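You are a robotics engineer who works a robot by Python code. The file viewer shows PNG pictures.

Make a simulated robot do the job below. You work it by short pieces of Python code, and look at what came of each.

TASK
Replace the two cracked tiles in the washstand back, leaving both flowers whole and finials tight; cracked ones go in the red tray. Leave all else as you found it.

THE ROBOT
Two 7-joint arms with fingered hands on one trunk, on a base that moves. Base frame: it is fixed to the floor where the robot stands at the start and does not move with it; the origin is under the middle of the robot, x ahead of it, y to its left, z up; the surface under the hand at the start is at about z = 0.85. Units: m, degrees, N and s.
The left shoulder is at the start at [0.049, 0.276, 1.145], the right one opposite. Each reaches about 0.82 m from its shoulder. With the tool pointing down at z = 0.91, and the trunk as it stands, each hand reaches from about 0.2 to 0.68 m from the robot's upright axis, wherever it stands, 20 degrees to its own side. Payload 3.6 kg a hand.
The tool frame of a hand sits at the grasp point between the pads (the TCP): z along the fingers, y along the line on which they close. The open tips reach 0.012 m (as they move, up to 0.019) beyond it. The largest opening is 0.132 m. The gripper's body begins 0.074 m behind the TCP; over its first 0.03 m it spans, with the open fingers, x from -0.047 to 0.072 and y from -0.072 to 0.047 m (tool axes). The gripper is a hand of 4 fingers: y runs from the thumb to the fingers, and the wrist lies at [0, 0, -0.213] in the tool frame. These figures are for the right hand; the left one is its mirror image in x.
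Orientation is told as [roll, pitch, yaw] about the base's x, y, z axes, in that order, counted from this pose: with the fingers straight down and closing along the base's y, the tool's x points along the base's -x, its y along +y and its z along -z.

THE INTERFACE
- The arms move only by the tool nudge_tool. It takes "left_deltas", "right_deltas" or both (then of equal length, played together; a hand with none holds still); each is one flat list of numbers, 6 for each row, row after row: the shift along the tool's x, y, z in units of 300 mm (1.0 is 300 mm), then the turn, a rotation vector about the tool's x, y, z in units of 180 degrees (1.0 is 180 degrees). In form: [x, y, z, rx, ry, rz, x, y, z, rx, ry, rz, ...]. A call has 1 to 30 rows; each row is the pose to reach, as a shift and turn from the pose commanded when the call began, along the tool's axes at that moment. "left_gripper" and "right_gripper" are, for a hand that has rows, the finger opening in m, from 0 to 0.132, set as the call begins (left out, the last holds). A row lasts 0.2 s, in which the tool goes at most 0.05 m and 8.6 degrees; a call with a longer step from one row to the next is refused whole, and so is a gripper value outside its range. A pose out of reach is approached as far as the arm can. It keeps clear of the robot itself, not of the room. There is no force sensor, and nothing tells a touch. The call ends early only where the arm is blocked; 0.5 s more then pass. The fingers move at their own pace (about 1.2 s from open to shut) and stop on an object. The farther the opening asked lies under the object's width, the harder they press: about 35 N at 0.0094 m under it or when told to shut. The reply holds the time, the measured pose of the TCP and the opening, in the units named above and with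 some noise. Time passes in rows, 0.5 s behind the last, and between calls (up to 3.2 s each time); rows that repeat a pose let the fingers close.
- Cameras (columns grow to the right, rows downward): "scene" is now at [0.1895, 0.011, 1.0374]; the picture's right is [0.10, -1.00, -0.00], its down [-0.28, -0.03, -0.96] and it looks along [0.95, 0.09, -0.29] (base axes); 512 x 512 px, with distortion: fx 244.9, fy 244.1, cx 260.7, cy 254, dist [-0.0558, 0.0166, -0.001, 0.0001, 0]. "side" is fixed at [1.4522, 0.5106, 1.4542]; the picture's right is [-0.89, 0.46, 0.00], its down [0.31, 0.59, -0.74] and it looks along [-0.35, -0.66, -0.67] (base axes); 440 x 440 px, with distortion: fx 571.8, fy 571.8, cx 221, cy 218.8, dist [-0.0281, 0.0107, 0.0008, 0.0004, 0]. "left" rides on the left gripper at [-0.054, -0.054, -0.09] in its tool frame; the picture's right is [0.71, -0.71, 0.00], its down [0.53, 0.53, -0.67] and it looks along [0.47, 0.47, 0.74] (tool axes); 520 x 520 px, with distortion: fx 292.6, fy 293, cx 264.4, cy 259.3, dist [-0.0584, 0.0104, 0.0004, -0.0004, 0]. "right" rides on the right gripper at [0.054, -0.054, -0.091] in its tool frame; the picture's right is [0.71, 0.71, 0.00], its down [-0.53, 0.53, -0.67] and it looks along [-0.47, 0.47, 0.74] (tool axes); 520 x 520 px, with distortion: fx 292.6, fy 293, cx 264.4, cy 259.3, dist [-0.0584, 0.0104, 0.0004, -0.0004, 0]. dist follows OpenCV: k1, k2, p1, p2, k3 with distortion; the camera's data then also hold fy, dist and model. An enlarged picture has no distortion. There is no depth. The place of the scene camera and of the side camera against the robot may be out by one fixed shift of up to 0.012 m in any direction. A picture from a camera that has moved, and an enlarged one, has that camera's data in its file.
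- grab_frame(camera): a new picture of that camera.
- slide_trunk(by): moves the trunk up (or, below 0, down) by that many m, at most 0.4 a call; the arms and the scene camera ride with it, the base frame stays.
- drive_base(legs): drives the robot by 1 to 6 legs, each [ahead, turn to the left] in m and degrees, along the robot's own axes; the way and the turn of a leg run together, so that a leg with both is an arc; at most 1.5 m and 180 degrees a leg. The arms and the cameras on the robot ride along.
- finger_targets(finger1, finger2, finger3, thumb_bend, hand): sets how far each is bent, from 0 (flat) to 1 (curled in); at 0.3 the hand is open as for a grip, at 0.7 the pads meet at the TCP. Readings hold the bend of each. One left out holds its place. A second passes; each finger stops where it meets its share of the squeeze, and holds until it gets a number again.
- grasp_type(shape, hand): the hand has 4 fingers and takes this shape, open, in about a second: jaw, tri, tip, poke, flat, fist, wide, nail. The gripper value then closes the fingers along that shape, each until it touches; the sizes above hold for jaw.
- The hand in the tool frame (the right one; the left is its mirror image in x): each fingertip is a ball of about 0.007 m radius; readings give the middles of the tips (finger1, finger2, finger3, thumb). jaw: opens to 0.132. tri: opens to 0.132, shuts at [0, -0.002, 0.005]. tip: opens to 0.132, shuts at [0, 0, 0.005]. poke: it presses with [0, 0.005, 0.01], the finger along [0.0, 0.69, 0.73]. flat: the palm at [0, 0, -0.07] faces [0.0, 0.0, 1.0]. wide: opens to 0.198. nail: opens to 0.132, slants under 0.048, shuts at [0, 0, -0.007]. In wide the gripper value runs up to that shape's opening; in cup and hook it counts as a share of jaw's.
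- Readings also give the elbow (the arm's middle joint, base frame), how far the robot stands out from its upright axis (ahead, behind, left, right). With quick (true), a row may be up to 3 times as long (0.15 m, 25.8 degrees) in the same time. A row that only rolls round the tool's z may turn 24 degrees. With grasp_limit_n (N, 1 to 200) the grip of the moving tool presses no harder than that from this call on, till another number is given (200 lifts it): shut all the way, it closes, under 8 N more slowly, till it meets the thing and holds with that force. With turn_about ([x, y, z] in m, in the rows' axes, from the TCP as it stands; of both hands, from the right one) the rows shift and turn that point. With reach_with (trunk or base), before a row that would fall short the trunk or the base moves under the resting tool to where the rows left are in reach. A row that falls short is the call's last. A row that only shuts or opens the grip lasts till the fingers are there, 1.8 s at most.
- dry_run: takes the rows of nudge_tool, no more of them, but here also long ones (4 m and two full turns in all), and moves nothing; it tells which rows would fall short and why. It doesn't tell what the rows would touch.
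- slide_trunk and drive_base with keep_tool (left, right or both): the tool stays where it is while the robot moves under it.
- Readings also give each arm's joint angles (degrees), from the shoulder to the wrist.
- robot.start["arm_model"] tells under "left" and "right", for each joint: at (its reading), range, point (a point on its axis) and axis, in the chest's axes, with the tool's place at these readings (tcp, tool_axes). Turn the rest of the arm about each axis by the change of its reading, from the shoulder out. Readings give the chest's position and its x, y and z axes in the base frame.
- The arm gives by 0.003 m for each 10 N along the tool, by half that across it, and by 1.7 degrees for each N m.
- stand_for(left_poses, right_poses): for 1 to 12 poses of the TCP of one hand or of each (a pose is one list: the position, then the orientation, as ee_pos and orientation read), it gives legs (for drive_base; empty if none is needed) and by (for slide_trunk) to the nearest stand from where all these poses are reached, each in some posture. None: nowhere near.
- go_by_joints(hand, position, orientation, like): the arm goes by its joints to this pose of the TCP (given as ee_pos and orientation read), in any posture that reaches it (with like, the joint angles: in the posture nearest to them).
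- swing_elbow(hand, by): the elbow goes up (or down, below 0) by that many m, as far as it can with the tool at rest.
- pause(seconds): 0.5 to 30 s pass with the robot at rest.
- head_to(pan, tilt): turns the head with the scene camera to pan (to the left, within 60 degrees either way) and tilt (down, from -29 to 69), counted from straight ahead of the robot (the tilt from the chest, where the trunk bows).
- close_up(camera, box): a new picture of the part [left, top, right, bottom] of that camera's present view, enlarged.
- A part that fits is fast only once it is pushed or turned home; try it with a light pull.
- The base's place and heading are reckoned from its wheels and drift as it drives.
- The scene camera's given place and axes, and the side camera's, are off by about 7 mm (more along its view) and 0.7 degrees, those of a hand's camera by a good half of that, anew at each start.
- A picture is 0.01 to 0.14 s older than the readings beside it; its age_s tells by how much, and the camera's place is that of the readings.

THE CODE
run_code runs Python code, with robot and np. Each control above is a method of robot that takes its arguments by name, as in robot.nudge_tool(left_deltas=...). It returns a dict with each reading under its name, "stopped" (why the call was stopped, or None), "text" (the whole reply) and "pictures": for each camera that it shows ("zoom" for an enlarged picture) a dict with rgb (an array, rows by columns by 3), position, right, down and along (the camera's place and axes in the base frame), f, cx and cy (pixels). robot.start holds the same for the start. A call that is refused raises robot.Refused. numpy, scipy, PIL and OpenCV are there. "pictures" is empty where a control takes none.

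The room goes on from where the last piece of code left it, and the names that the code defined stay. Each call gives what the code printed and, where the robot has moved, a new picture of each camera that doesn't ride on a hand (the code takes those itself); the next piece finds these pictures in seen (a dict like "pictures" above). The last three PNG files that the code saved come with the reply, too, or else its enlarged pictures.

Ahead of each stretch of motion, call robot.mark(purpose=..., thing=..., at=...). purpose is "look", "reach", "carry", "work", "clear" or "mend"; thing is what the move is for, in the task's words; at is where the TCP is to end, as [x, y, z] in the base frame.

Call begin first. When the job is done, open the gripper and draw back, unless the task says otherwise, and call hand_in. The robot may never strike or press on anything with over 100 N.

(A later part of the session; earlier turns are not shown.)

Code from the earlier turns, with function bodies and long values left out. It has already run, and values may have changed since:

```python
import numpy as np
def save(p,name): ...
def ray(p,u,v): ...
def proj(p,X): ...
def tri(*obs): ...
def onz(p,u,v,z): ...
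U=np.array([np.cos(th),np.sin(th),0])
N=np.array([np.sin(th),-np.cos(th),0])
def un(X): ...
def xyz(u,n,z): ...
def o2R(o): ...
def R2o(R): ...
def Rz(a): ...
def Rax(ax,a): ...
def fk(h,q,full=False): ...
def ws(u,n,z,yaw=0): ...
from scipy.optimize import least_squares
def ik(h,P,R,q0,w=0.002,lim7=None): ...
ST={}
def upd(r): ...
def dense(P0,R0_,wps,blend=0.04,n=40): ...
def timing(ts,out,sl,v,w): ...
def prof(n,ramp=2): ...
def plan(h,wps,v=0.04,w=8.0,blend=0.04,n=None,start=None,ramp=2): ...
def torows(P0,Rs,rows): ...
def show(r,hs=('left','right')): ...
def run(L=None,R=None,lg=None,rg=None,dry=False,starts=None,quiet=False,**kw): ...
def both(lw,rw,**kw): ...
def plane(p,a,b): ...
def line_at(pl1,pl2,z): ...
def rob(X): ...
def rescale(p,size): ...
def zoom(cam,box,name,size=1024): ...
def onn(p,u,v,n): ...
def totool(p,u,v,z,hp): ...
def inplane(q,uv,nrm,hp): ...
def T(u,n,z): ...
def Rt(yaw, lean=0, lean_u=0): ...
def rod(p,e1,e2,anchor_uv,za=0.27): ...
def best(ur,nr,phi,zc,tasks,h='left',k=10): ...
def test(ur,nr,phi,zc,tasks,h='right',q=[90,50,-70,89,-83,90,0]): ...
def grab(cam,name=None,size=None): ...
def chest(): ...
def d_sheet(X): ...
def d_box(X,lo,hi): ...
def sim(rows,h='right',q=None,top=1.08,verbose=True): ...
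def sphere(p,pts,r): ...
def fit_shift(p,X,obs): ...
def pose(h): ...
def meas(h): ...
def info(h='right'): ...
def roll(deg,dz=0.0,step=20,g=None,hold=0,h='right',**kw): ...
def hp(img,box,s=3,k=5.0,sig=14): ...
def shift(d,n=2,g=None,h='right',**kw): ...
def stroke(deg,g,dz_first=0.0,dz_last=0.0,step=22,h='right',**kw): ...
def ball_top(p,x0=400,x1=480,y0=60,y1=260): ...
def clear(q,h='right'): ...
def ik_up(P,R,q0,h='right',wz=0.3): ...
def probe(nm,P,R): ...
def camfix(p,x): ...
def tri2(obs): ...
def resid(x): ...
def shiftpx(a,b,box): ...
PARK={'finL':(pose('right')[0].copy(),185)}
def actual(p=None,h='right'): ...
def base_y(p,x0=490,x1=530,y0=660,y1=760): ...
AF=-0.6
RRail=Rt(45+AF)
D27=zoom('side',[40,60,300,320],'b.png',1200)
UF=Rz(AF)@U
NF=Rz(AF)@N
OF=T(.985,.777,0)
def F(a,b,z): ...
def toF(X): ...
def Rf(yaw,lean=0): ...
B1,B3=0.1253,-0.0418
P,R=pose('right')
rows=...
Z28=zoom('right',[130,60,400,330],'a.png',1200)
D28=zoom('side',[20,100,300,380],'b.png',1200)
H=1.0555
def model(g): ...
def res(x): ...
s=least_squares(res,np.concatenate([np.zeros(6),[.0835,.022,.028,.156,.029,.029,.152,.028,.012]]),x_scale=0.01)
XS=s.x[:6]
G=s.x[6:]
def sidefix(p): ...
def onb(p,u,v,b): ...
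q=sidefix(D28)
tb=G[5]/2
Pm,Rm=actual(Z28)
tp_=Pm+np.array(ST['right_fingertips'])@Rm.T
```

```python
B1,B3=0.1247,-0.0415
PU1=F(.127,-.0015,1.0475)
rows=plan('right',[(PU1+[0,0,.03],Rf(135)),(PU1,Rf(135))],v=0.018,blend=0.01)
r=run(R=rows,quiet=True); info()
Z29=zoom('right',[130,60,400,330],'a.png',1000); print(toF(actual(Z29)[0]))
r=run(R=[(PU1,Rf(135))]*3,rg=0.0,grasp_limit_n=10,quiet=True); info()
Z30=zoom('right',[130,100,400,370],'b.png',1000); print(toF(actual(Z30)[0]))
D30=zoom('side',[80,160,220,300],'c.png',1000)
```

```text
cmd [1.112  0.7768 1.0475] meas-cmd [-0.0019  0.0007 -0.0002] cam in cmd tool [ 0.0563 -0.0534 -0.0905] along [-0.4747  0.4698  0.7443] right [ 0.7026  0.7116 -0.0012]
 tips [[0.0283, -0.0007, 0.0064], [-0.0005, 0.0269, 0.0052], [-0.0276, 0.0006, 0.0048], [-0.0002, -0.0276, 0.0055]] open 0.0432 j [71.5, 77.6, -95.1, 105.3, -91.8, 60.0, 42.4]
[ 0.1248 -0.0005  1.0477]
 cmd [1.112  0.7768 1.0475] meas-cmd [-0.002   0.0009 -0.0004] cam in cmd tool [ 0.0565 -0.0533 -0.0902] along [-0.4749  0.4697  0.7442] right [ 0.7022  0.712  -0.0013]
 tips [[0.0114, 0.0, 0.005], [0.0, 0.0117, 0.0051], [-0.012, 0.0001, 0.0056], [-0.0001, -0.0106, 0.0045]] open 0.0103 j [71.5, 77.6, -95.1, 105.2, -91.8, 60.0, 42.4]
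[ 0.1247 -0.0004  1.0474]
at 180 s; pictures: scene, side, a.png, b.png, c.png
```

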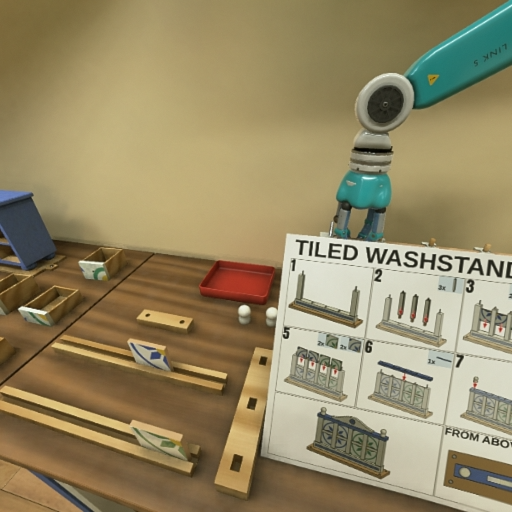

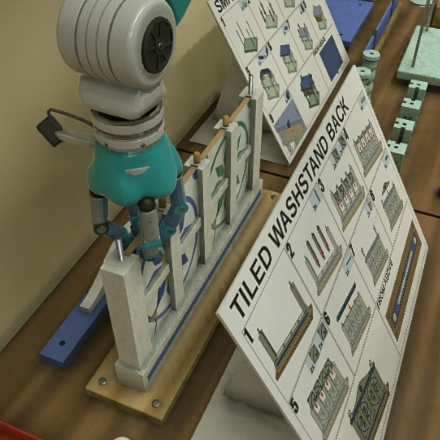

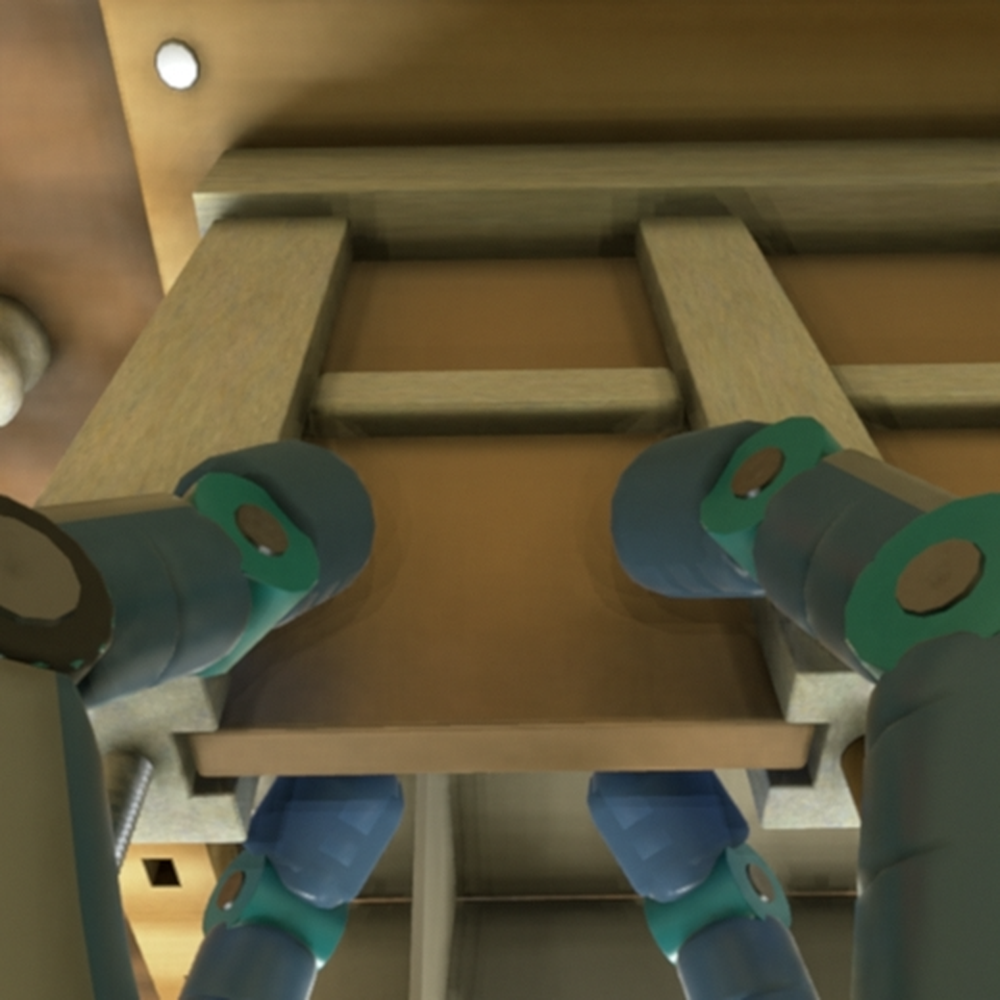

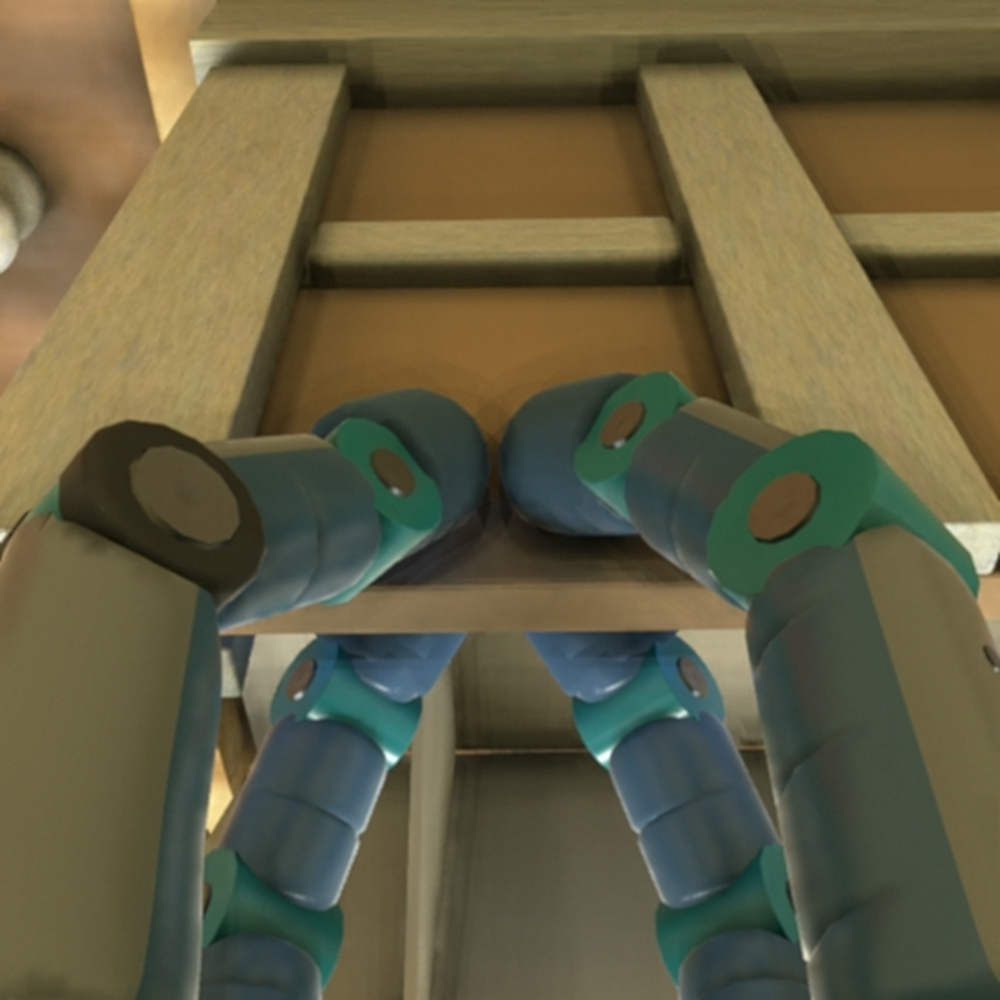

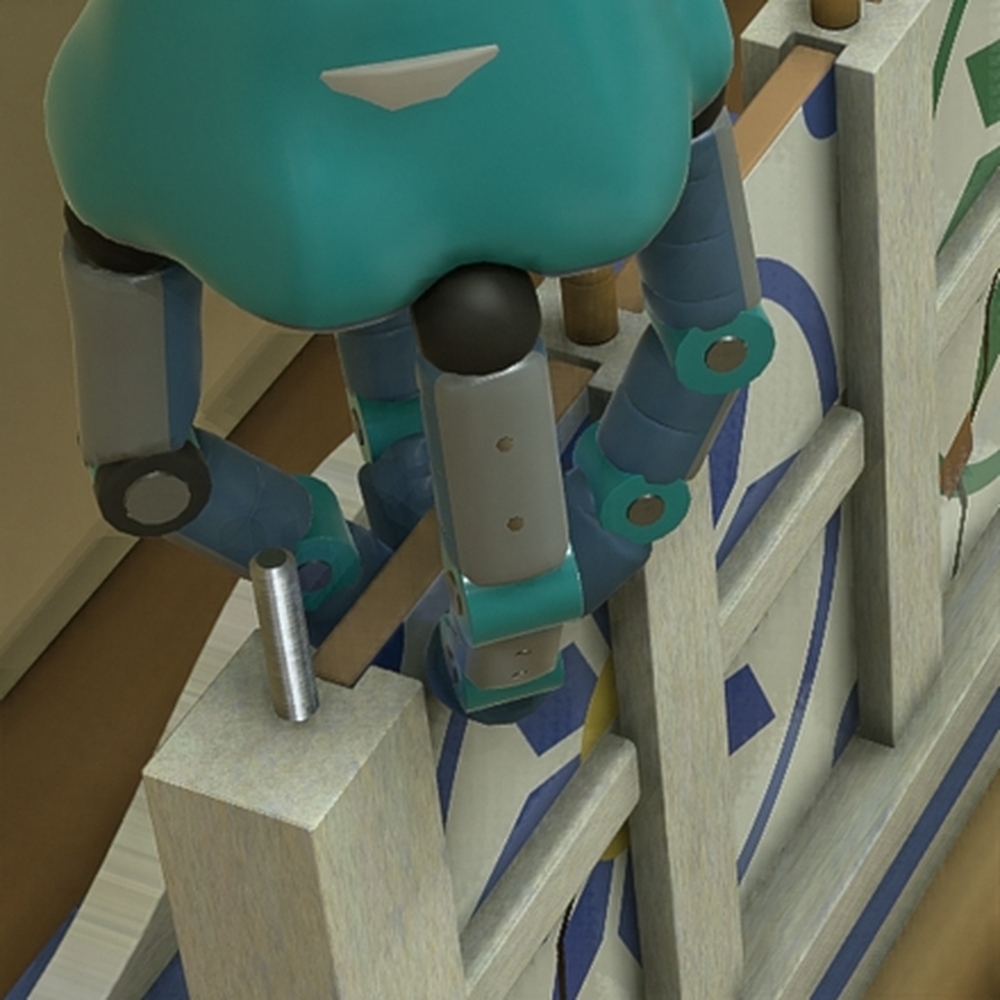

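```python
robot.mark(purpose='carry',thing='upper tile of bay 1',at=list(T(1.43,.474,.91)))
rows=plan('right',[(PU1+[0,0,.075],Rf(135))],v=0.014)
r=run(R=rows,quiet=True); info()
Z31=zoom('right',[130,60,400,330],'a.png',1000); print(toF(actual(Z31)[0]),R2o(actual(Z31)[1]))
D31=zoom('side',[80,140,220,280],'b.png',1000)
H31=zoom('scene',[315,170,405,260],'c.png',1000)
```

```text
cmd [1.112  0.7768 1.1225] meas-cmd [-0.0011 -0.0004  0.0016] cam in cmd tool [ 0.0541 -0.0523 -0.0889] along [-0.4737  0.469   0.7454] right [ 0.7026  0.7116 -0.0011]
 tips [[0.0114, 0.0, 0.005], [0.0, 0.0117, 0.0051], [-0.012, 0.0001, 0.0056], [-0.0001, -0.0106, 0.0045]] open 0.0104 j [77.8, 83.3, -90.8, 109.7, -85.8, 68.8, 41.1]
[ 0.1257 -0.0026  1.121 ] [-0.0766  0.0674 84.0677]
at 182 s; pictures: scene, side, a.png, b.png, c.png
```

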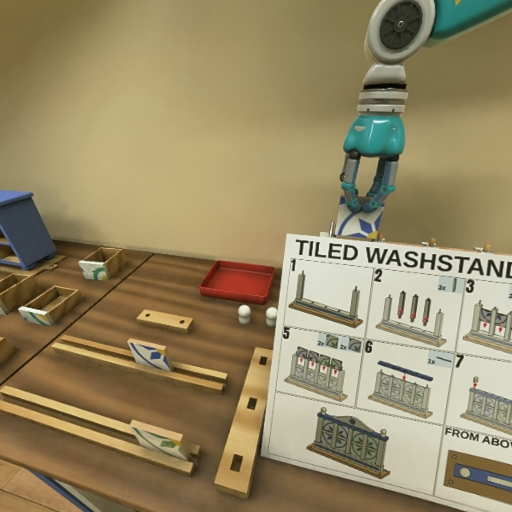

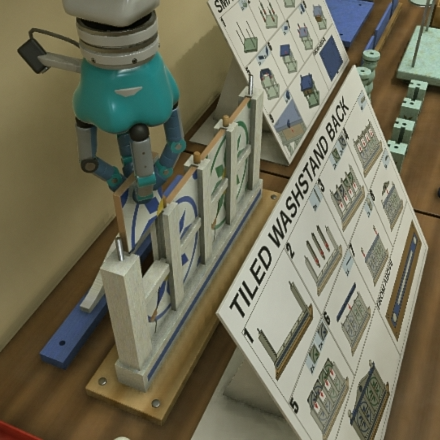

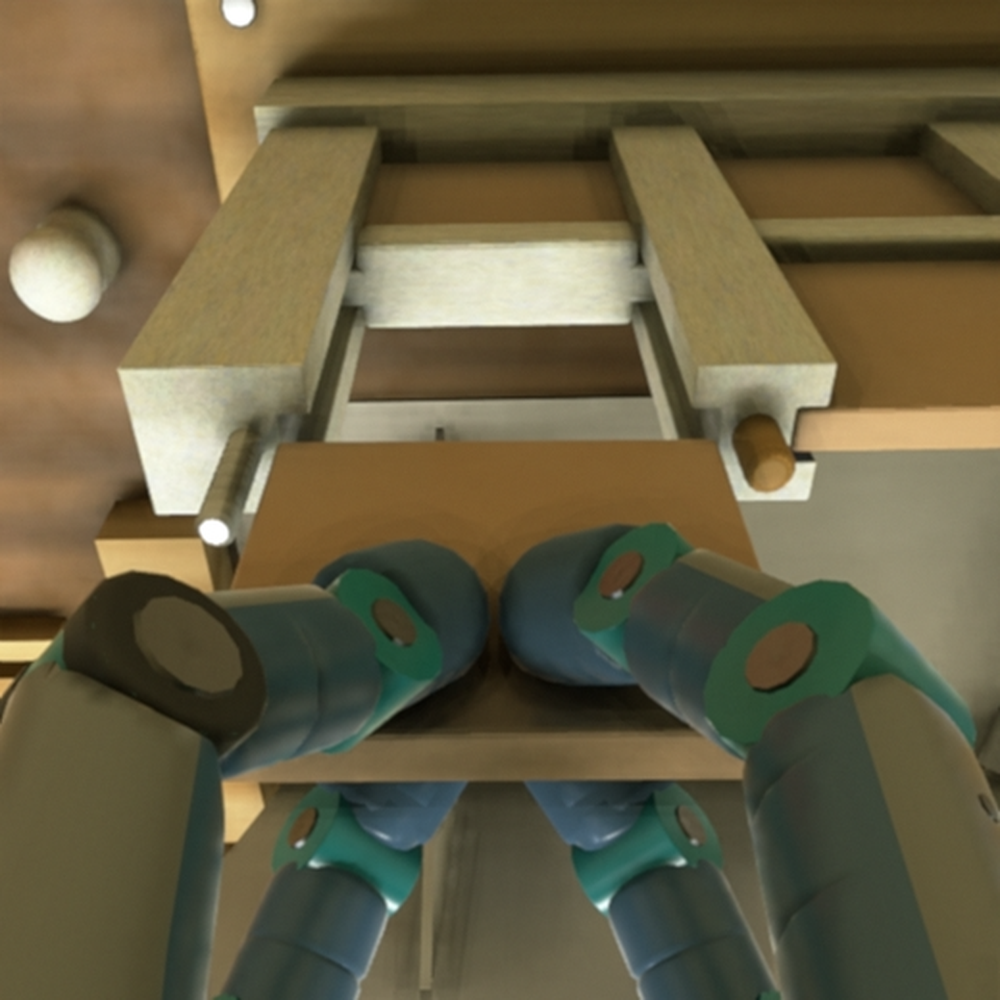

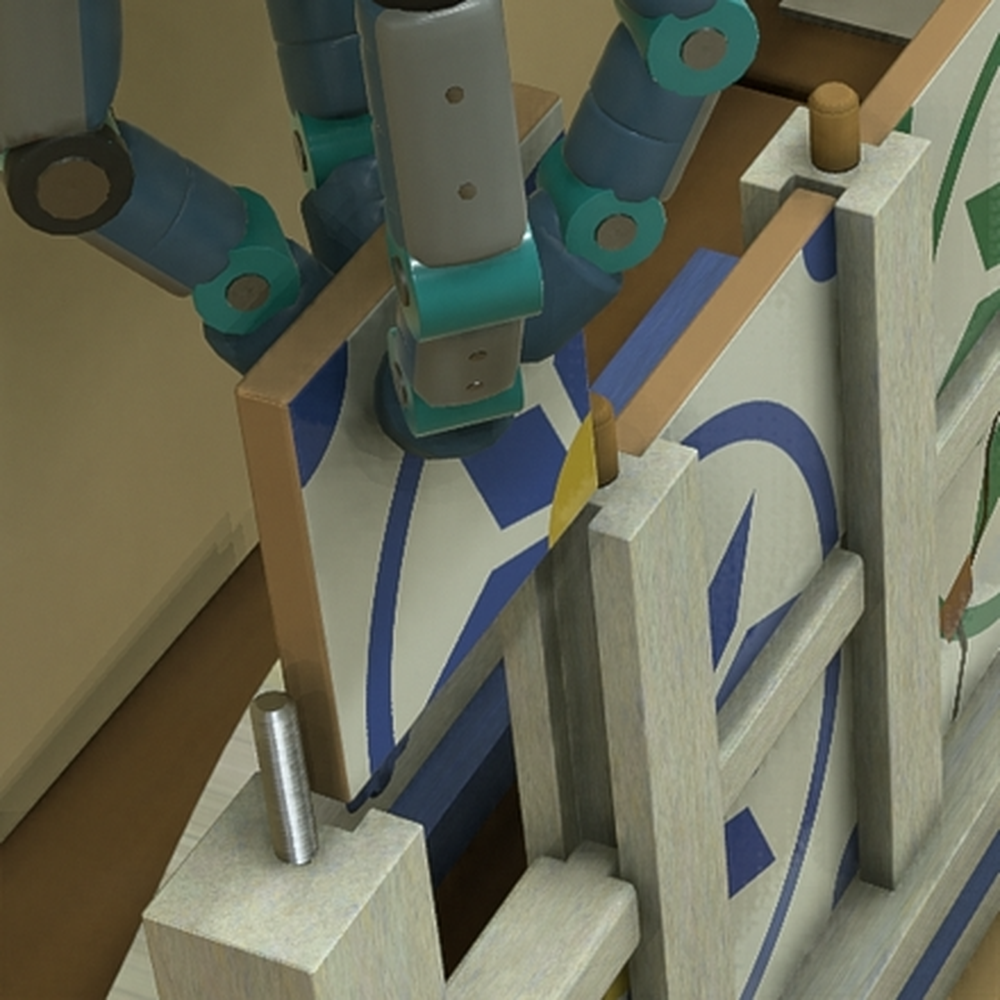

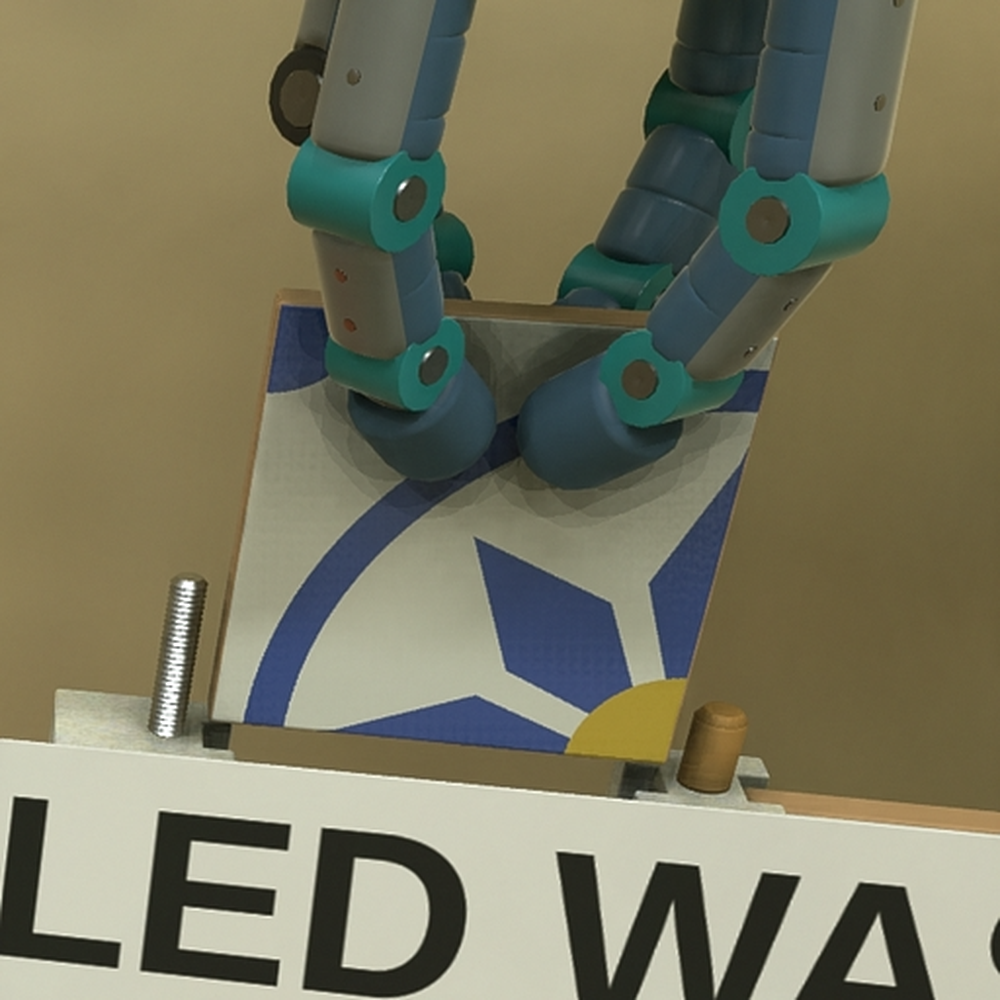

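```python
P,R=pose('right')
PK=T(1.435,.474,.913)
rows=plan('right',[(P+[0,0,.04],R),(T(1.29,.75,1.16),R),(T(1.41,.55,1.05),R),(PK+[0,0,.075],R),(PK+[0,0,.04],R)],v=[.02,.045,.045,.035,.02],blend=[.015,.07,.05,.02])
print(len(rows)); sim(rows,top=1.068)
r=run(R=rows); info()
Z32=zoom('right',[110,20,420,330],'a.png',1200); print(un(actual(Z32)[0]),R2o(actual(Z32)[1]))
H32=zoom('scene',[30,330,200,500],'b.png',1200)
```

```text
18
end q [ 77.   2. -96.  59. -95.  65.  74.] elbow [1.1927 0.5723 1.2901] {'reach': (-0.0, 17), 'ang': (-0.0, 17), 'jmargin': (24.903, 17)}
t 186.0 stopped None
right unz [1.4359 0.4763 0.9537] ori [ 0.   0.2 83.8] open 0.0107 jaw bend [0.68, 0.67, 0.67, 0.67] q [78.2, 2.3, -96.9, 59.9, -93.7, 64.4, 74.9]
 cmd [1.435 0.474 0.953] meas-cmd [0.0009 0.0023 0.0007] cam in cmd tool [ 0.0544 -0.0567 -0.0914] along [-0.4735  0.47    0.745 ] right [ 0.702   0.7122 -0.0031]
 tips [[0.0097, -0.0008, 0.005], [0.0, 0.0117, 0.0051], [-0.012, 0.0001, 0.0056], [-0.0008, -0.0096, 0.0049]] open 0.0107 j [78.2, 2.3, -96.9, 59.9, -93.7, 64.4, 74.9]
[1.4364 0.4762 0.954 ] [ 0.03    0.1236 84.0146]
at 186 s; pictures: scene, side, a.png, b.png
```

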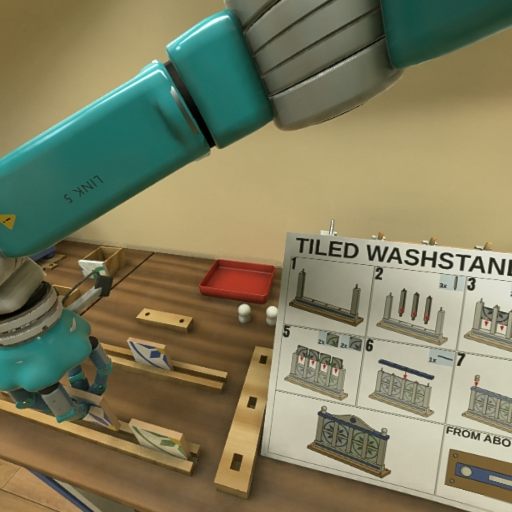

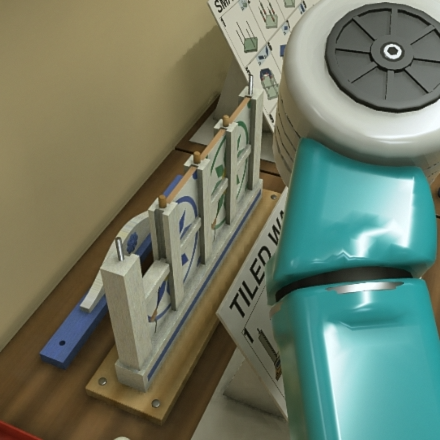

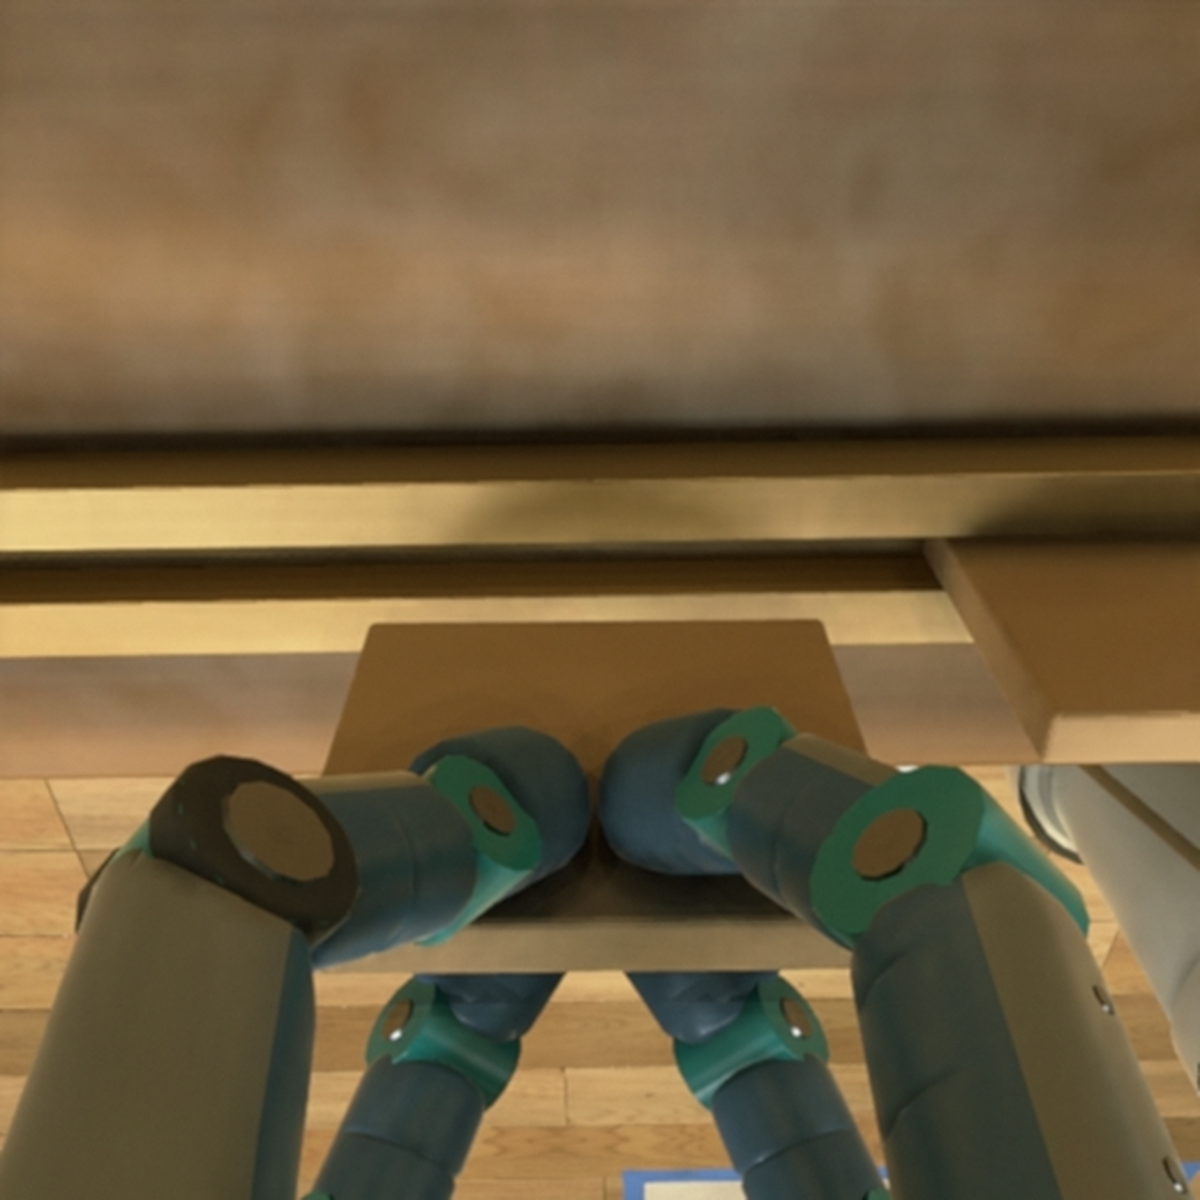

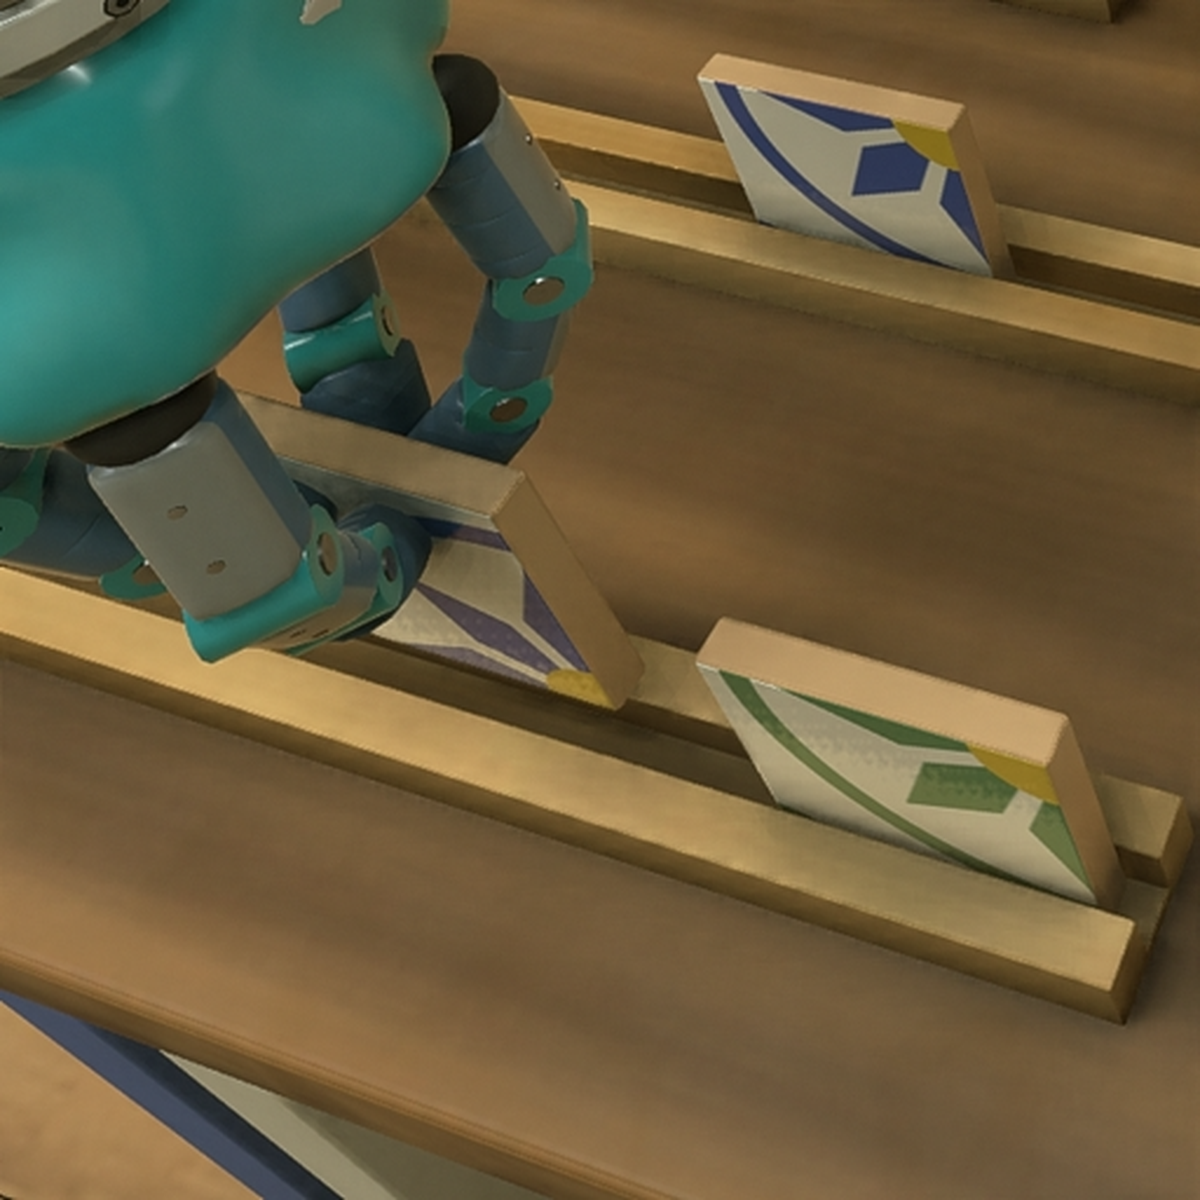

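```python
def two_pts_len(p,a,b,Lw):
    # place a horizontal edge of known length
    o,d1=ray(p,*a); _,d2=ray(p,*b); t=Lw/np.linalg.norm(d1/abs(d1[2])-d2/abs(d2[2])); return o+d1/abs(d1[2])*t,o+d2/abs(d2[2])*t
print('Z29 tile top',[toF(onz(Z29,*uv,1.0545)) for uv in [(190,734),(814,726),(200,777),(803,768)]])
print('Z29 groove',[toF(onz(Z29,*uv,H)) for uv in [(173,733),(190,793),(829,723),(818,786)]])
print('Z31 foot',[toF(x) for x in two_pts_len(Z31,(276,443),(715,439),.070)])
print('Z32 foot',[un(x) for x in two_pts_len(Z32,(369,625),(822,621),.070)])
for z in (0.861,0.863):
    print(z,[un(onz(Z32,*uv,z))[:2] for uv in [(600,481),(600,544),(600,595),(850,645)]],'dir',[un(onz(Z32,*uv,z))[:2] for uv in [(0,551),(900,540)]])
print('rack foot',un(onz(Z32,600,443,0.848)),'edge',un(onz(Z32,950,765,.848)))
print('spare top',[un(onz(Z32,*uv,0.92)) for uv in [(1052,714),(1040,762)]])
Hs=dict(H32); Hs['position']=H32['position']+T(0.005,0.025,-0.0225)
for dz in (0.026,0.029,0.032):
    print(dz,'scene: foot front',un(onz(Hs,617,712,.862+dz))[1],'foot back',un(onz(Hs,643,668,.862+dz))[1],'slot',un(onz(Hs,660,767,.862))[1],un(onz(Hs,690,717,.862))[1],'| hand: foot back',un(onz(Z32,595,623,.862+dz))[1],'slot',un(onz(Z32,600,595,.862))[1],un(onz(Z32,600,544,.862))[1])
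```

```text
Z29 tile top [array([0.1582, 0.0024, 1.0545]), array([0.0917, 0.003 , 1.0545]), array([ 0.1584, -0.004 ,  1.0545]), array([ 0.0917, -0.0031,  1.0545])]
Z29 groove [array([0.1595, 0.0034, 1.0555]), array([ 0.1596, -0.0055,  1.0555]), array([0.0906, 0.0043, 1.0555]), array([ 0.0899, -0.0049,  1.0555])]
Z31 foot [array([ 0.1614, -0.0015,  1.0555]), array([ 0.0914, -0.0013,  1.0555])]
Z32 foot [array([1.4719, 0.4776, 0.8888]), array([1.4019, 0.4769, 0.8888])]
0.861 [array([1.4359, 0.489 ]), array([1.436 , 0.4783]), array([1.4362, 0.4691]), array([1.3901, 0.4585])] dir [array([1.5402, 0.4791]), array([1.3842, 0.478 ])]
0.863 [array([1.4359, 0.4897]), array([1.436 , 0.4791]), array([1.4362, 0.47  ]), array([1.3906, 0.4595])] dir [array([1.539 , 0.4799]), array([1.3847, 0.4788])]
rack foot [1.4358 0.4909 0.848 ] edge [1.3614 0.4233 0.848 ]
spare top [array([1.3768, 0.4784, 0.92  ]), array([1.3765, 0.4709, 0.92  ])]
0.026 scene: foot front 0.49645736714874333 foot back 0.5038925121381321 slot 0.49792813903841715 0.5066666077054909 | hand: foot back 0.47680776939097064 slot 0.4695118310378813 0.4787206053406649
0.029 scene: foot front 0.4955533552266002 foot back 0.5029250604123252 slot 0.49792813903841715 0.5066666077054909 | hand: foot back 0.47826150030660447 slot 0.4695118310378813 0.4787206053406649
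0.032 scene: foot front 0.494649343304457 foot back 0.5019576086865184 slot 0.49792813903841715 0.5066666077054909 | hand: foot back 0.47971523122223825 slot 0.4695118310378813 0.4787206053406649
at 186 s; pictures: none, as the robot has not moved
```

```python
r=shift(T(0,.0016,-.022),4); info()
Z33=zoom('right',[160,100,370,310],'a.png',1050); print(un(actual(Z33)[0]))
H33=zoom('scene',[80,385,165,470],'b.png',1020)
```

```text
cmd [1.435  0.4756 0.931 ] meas-cmd [0.0019 0.003  0.0011] cam in cmd tool [ 0.0554 -0.0563 -0.0904] along [-0.4756  0.4684  0.7446] right [ 0.7013  0.7128 -0.0003]
 tips [[0.0097, -0.0008, 0.005], [0.0, 0.0117, 0.0051], [-0.012, 0.0001, 0.0056], [-0.0008, -0.0096, 0.0049]] open 0.0107 j [75.8, 0.4, -97.9, 55.6, -94.2, 62.9, 72.8]
[1.4357 0.4781 0.9311]
at 187 s; pictures: scene, side, a.png, b.png
```

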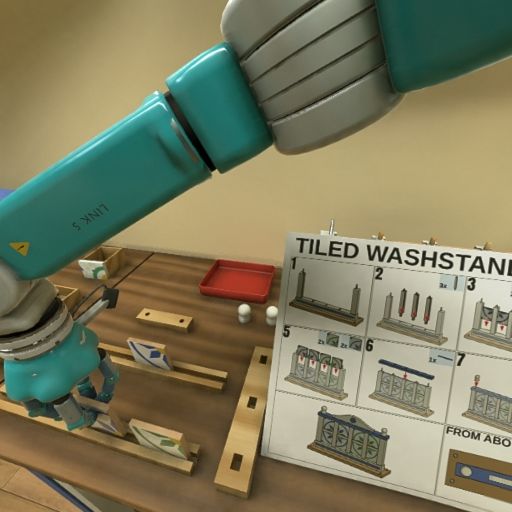

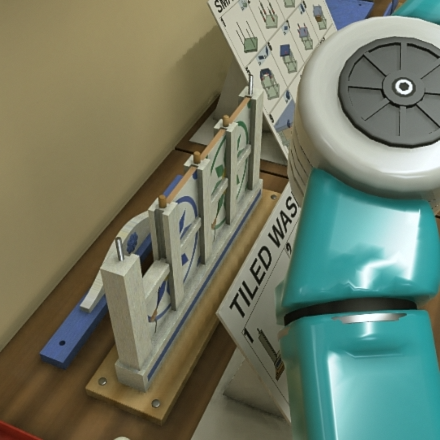

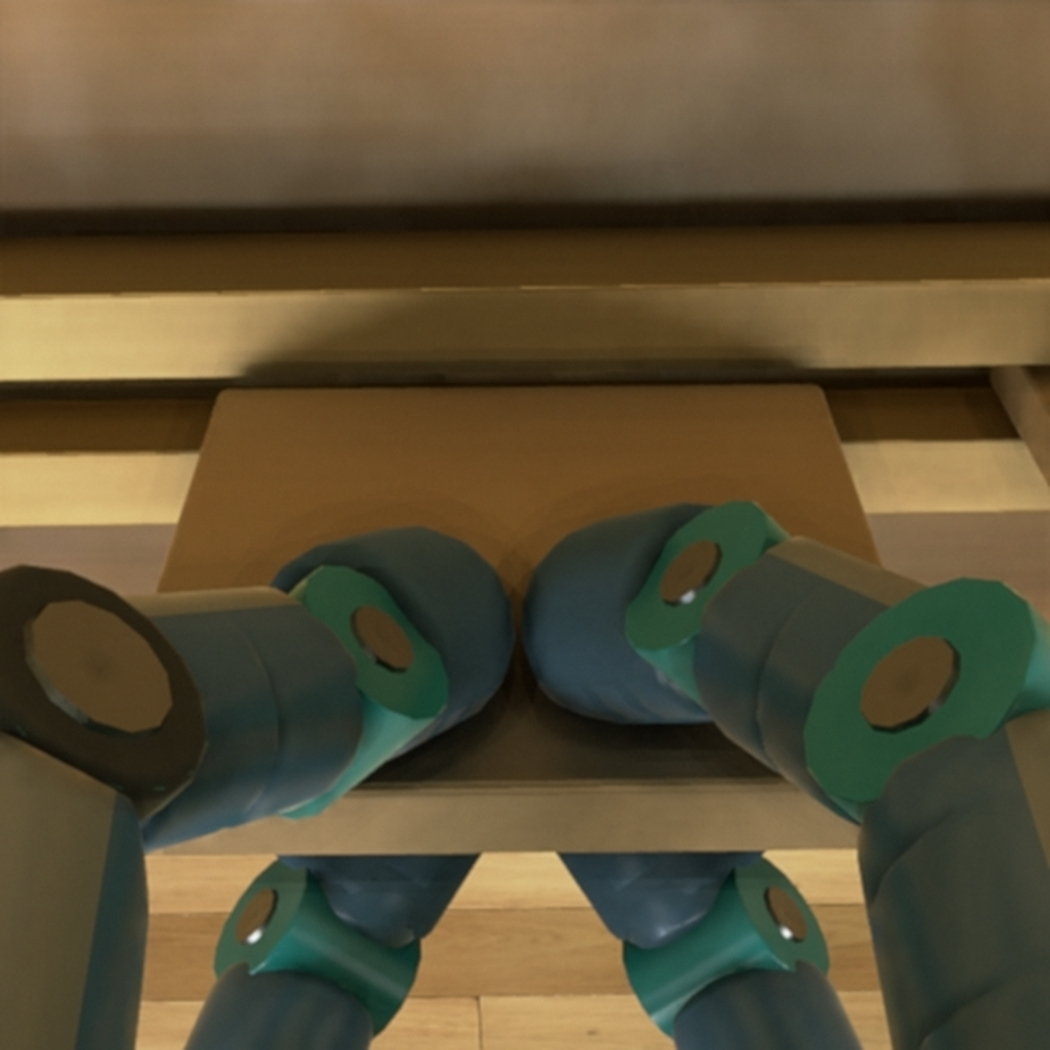

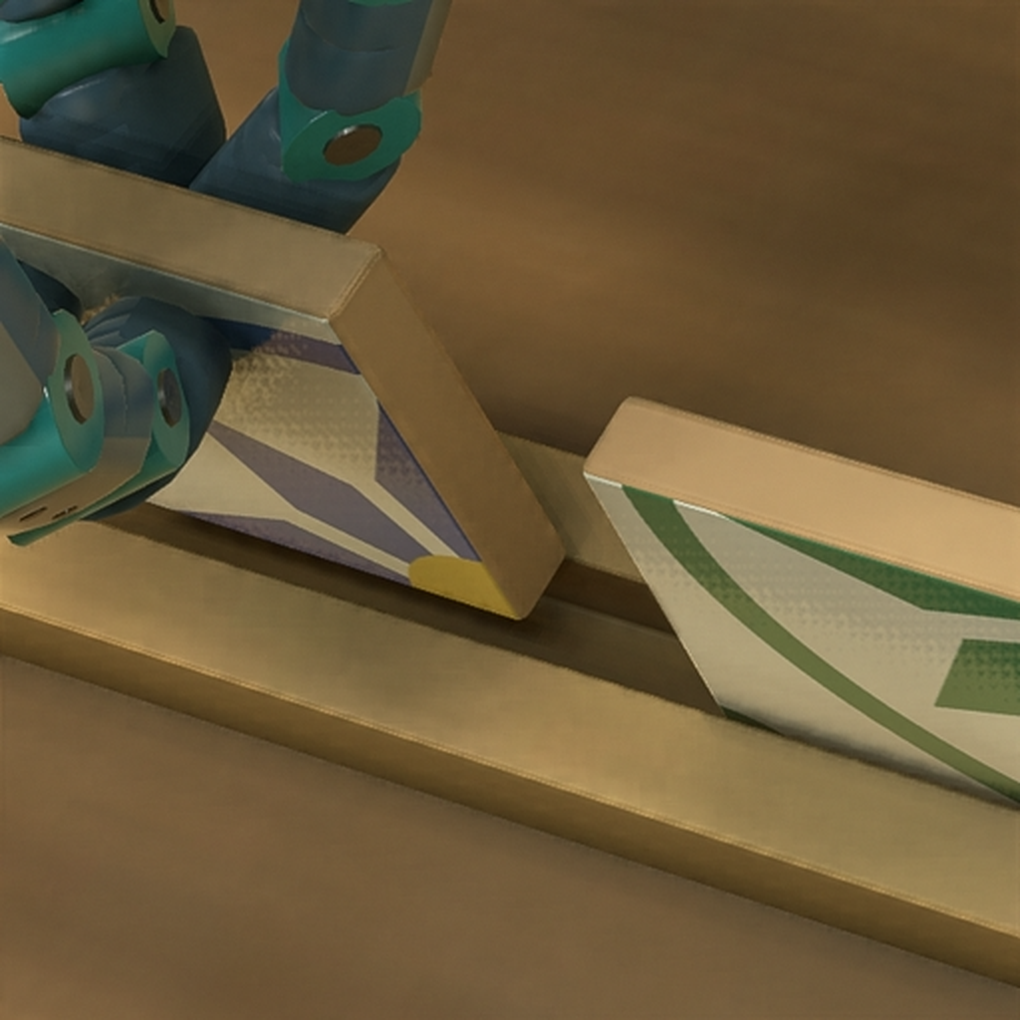

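```python
r=shift(T(0,-.0004,-.016),5); info()
Z34=zoom('right',[130,100,480,450],'a.png',1050); print(un(actual(Z34)[0]))
H34=zoom('scene',[80,385,165,470],'b.png',1020)
```

```text
cmd [1.435  0.4752 0.915 ] meas-cmd [0.0004 0.0018 0.0012] cam in cmd tool [ 0.0552 -0.0562 -0.0906] along [-0.4728  0.4707  0.745 ] right [ 0.7031  0.7111 -0.0031]
 tips [[0.0097, -0.0008, 0.005], [0.0, 0.0117, 0.0051], [-0.012, 0.0001, 0.0056], [-0.0008, -0.0096, 0.0049]] open 0.0107 j [74.1, -1.1, -98.6, 52.6, -94.7, 61.9, 71.5]
[1.4354 0.4776 0.9152]
at 188 s; pictures: scene, side, a.png, b.png
```

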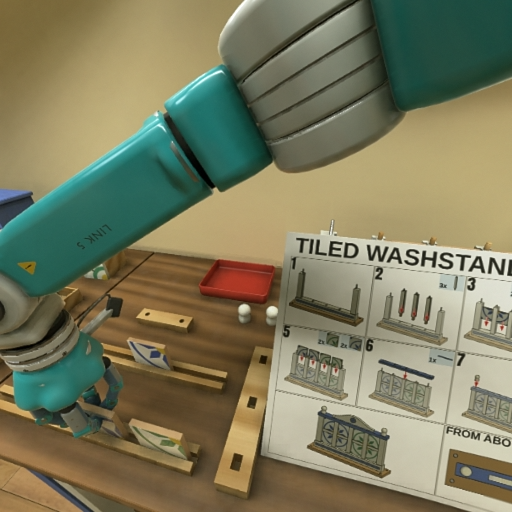

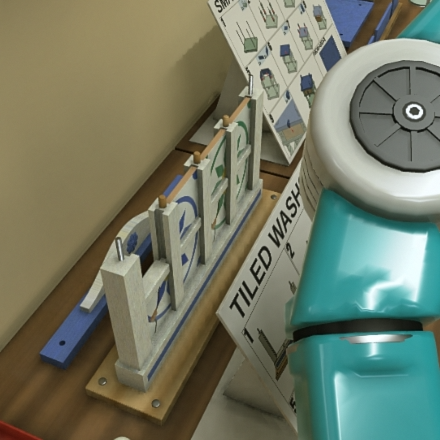

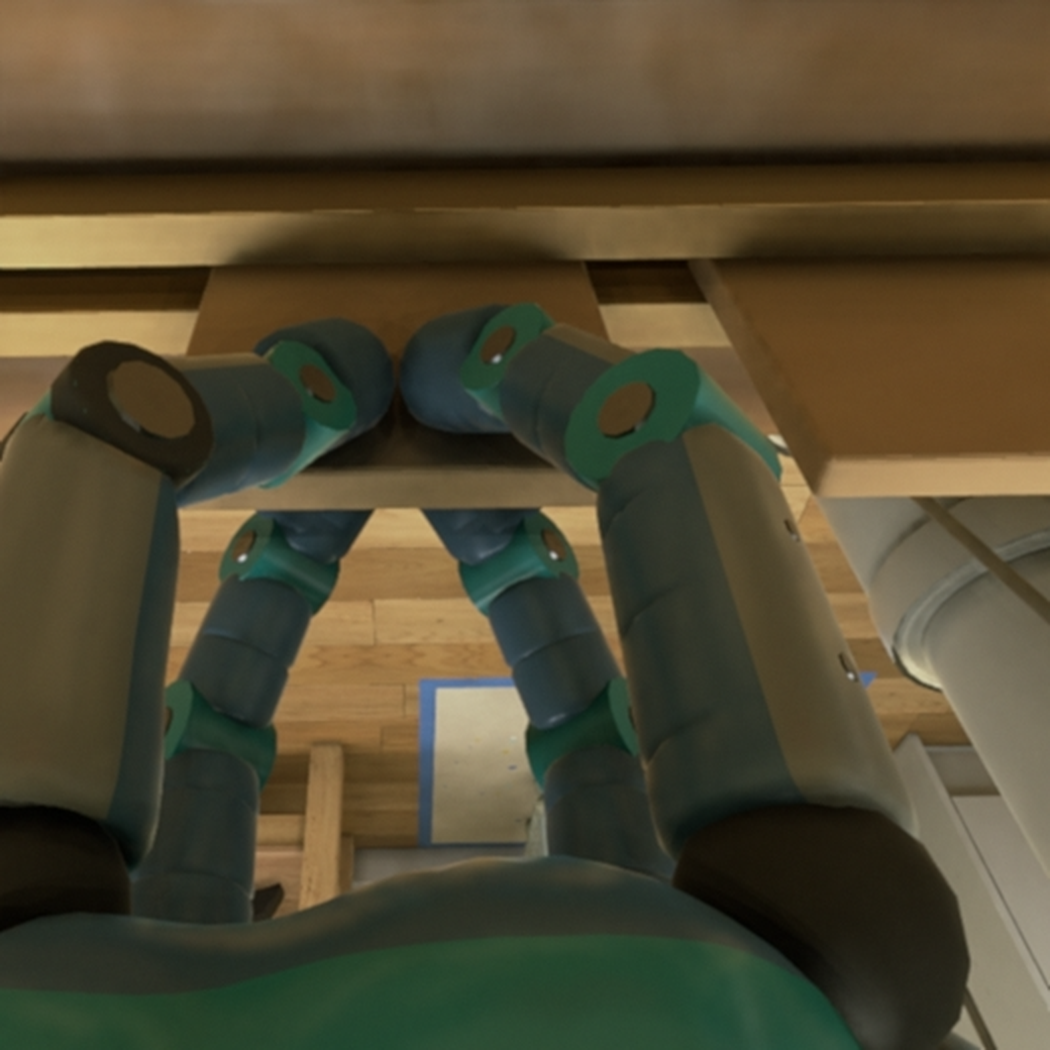

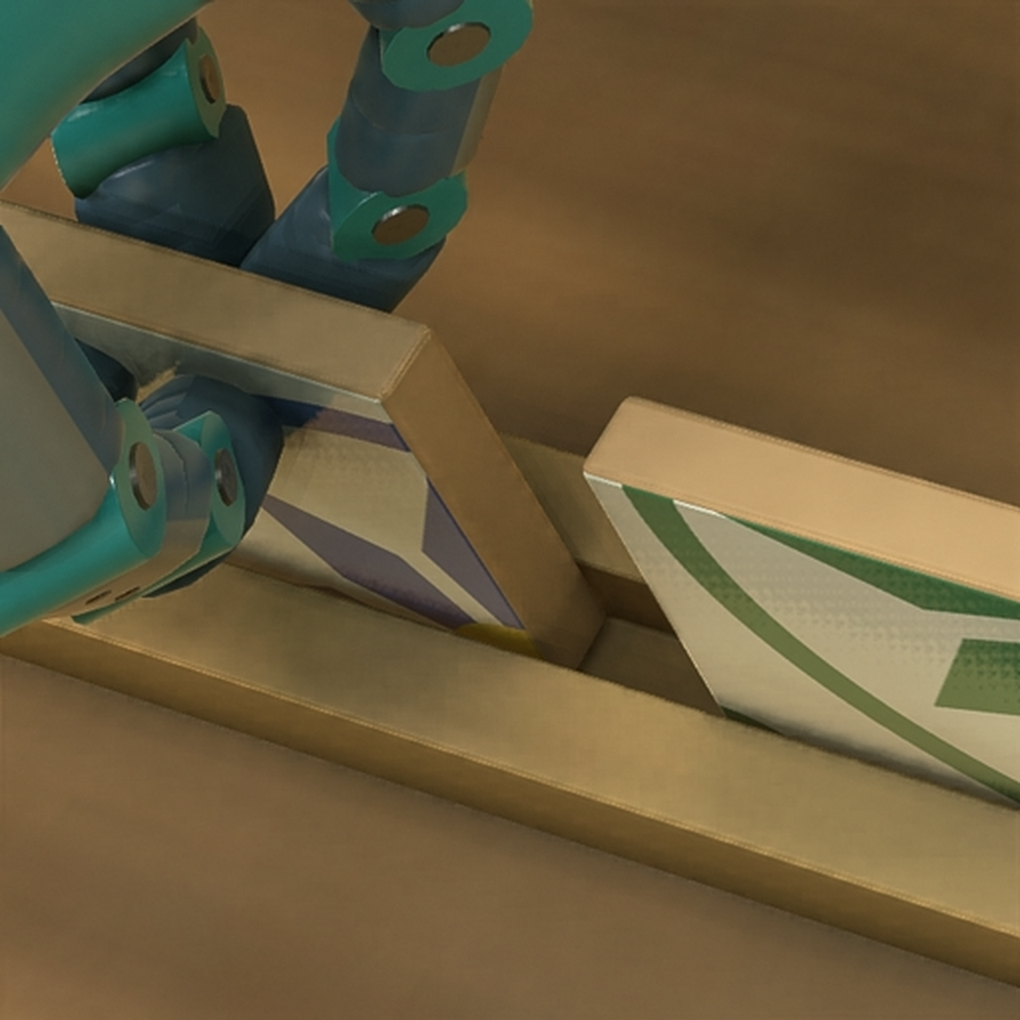

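```python
r=shift([0,0,-.002],1); PARK['up1']=(pose('right')[0].copy(),Rf(135)); print(un(actual()[0]))
P,R=pose('right')
rows=[(P,R)]+plan('right',[(P+[0,0,.05],R),(T(1.40,.56,1.06),Rf(128,3)),(T(1.28,.74,1.15),Rf(110,14)),(F(B1,.012,1.135),Rf(90,26))],v=[.025,.045,.045,.04],w=8.4,blend=[.02,.06,.06])
print(len(rows)); sim(rows,top=1.068)
robot.mark(purpose='reach',thing='cross bar of bay 1',at=list(F(B1,.012,.985)))
r=run(R=rows,rg=0.045); info()
r=upd(robot.finger_targets(finger1=0.0,finger3=0.0,finger2=0.5,thumb_bend=0.8,hand='right')); print(ST['right_bend'],ST['right_fingertips'],ST['right_shape'],ST['right_opening'])
D35=zoom('side',[0,20,260,280],'a.png',1200)
R35=grab('right','b.png',1040)
H35=zoom('scene',[280,100,440,260],'c.png',1000)
```

```text
Traceback (most recent call last):
  File "code74", line 1, in <module>
    r=shift([0,0,-.002],1); PARK['up1']=(pose('right')[0].copy(),Rf(135)); print(un(actual()[0]))
  File "code40", line 2, in shift
    P,R=pose(h); s=np.cumsum(prof(n,min(2,n//2))); s/=s[-1]
                                                   ^^^^^^^^
numpy._core._exceptions._UFuncOutputCastingError: Cannot cast ufunc 'divide' output from dtype('float64') to dtype('int64') with casting rule 'same_kind'
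at 188 s; pictures: none, as the robot has not moved
```

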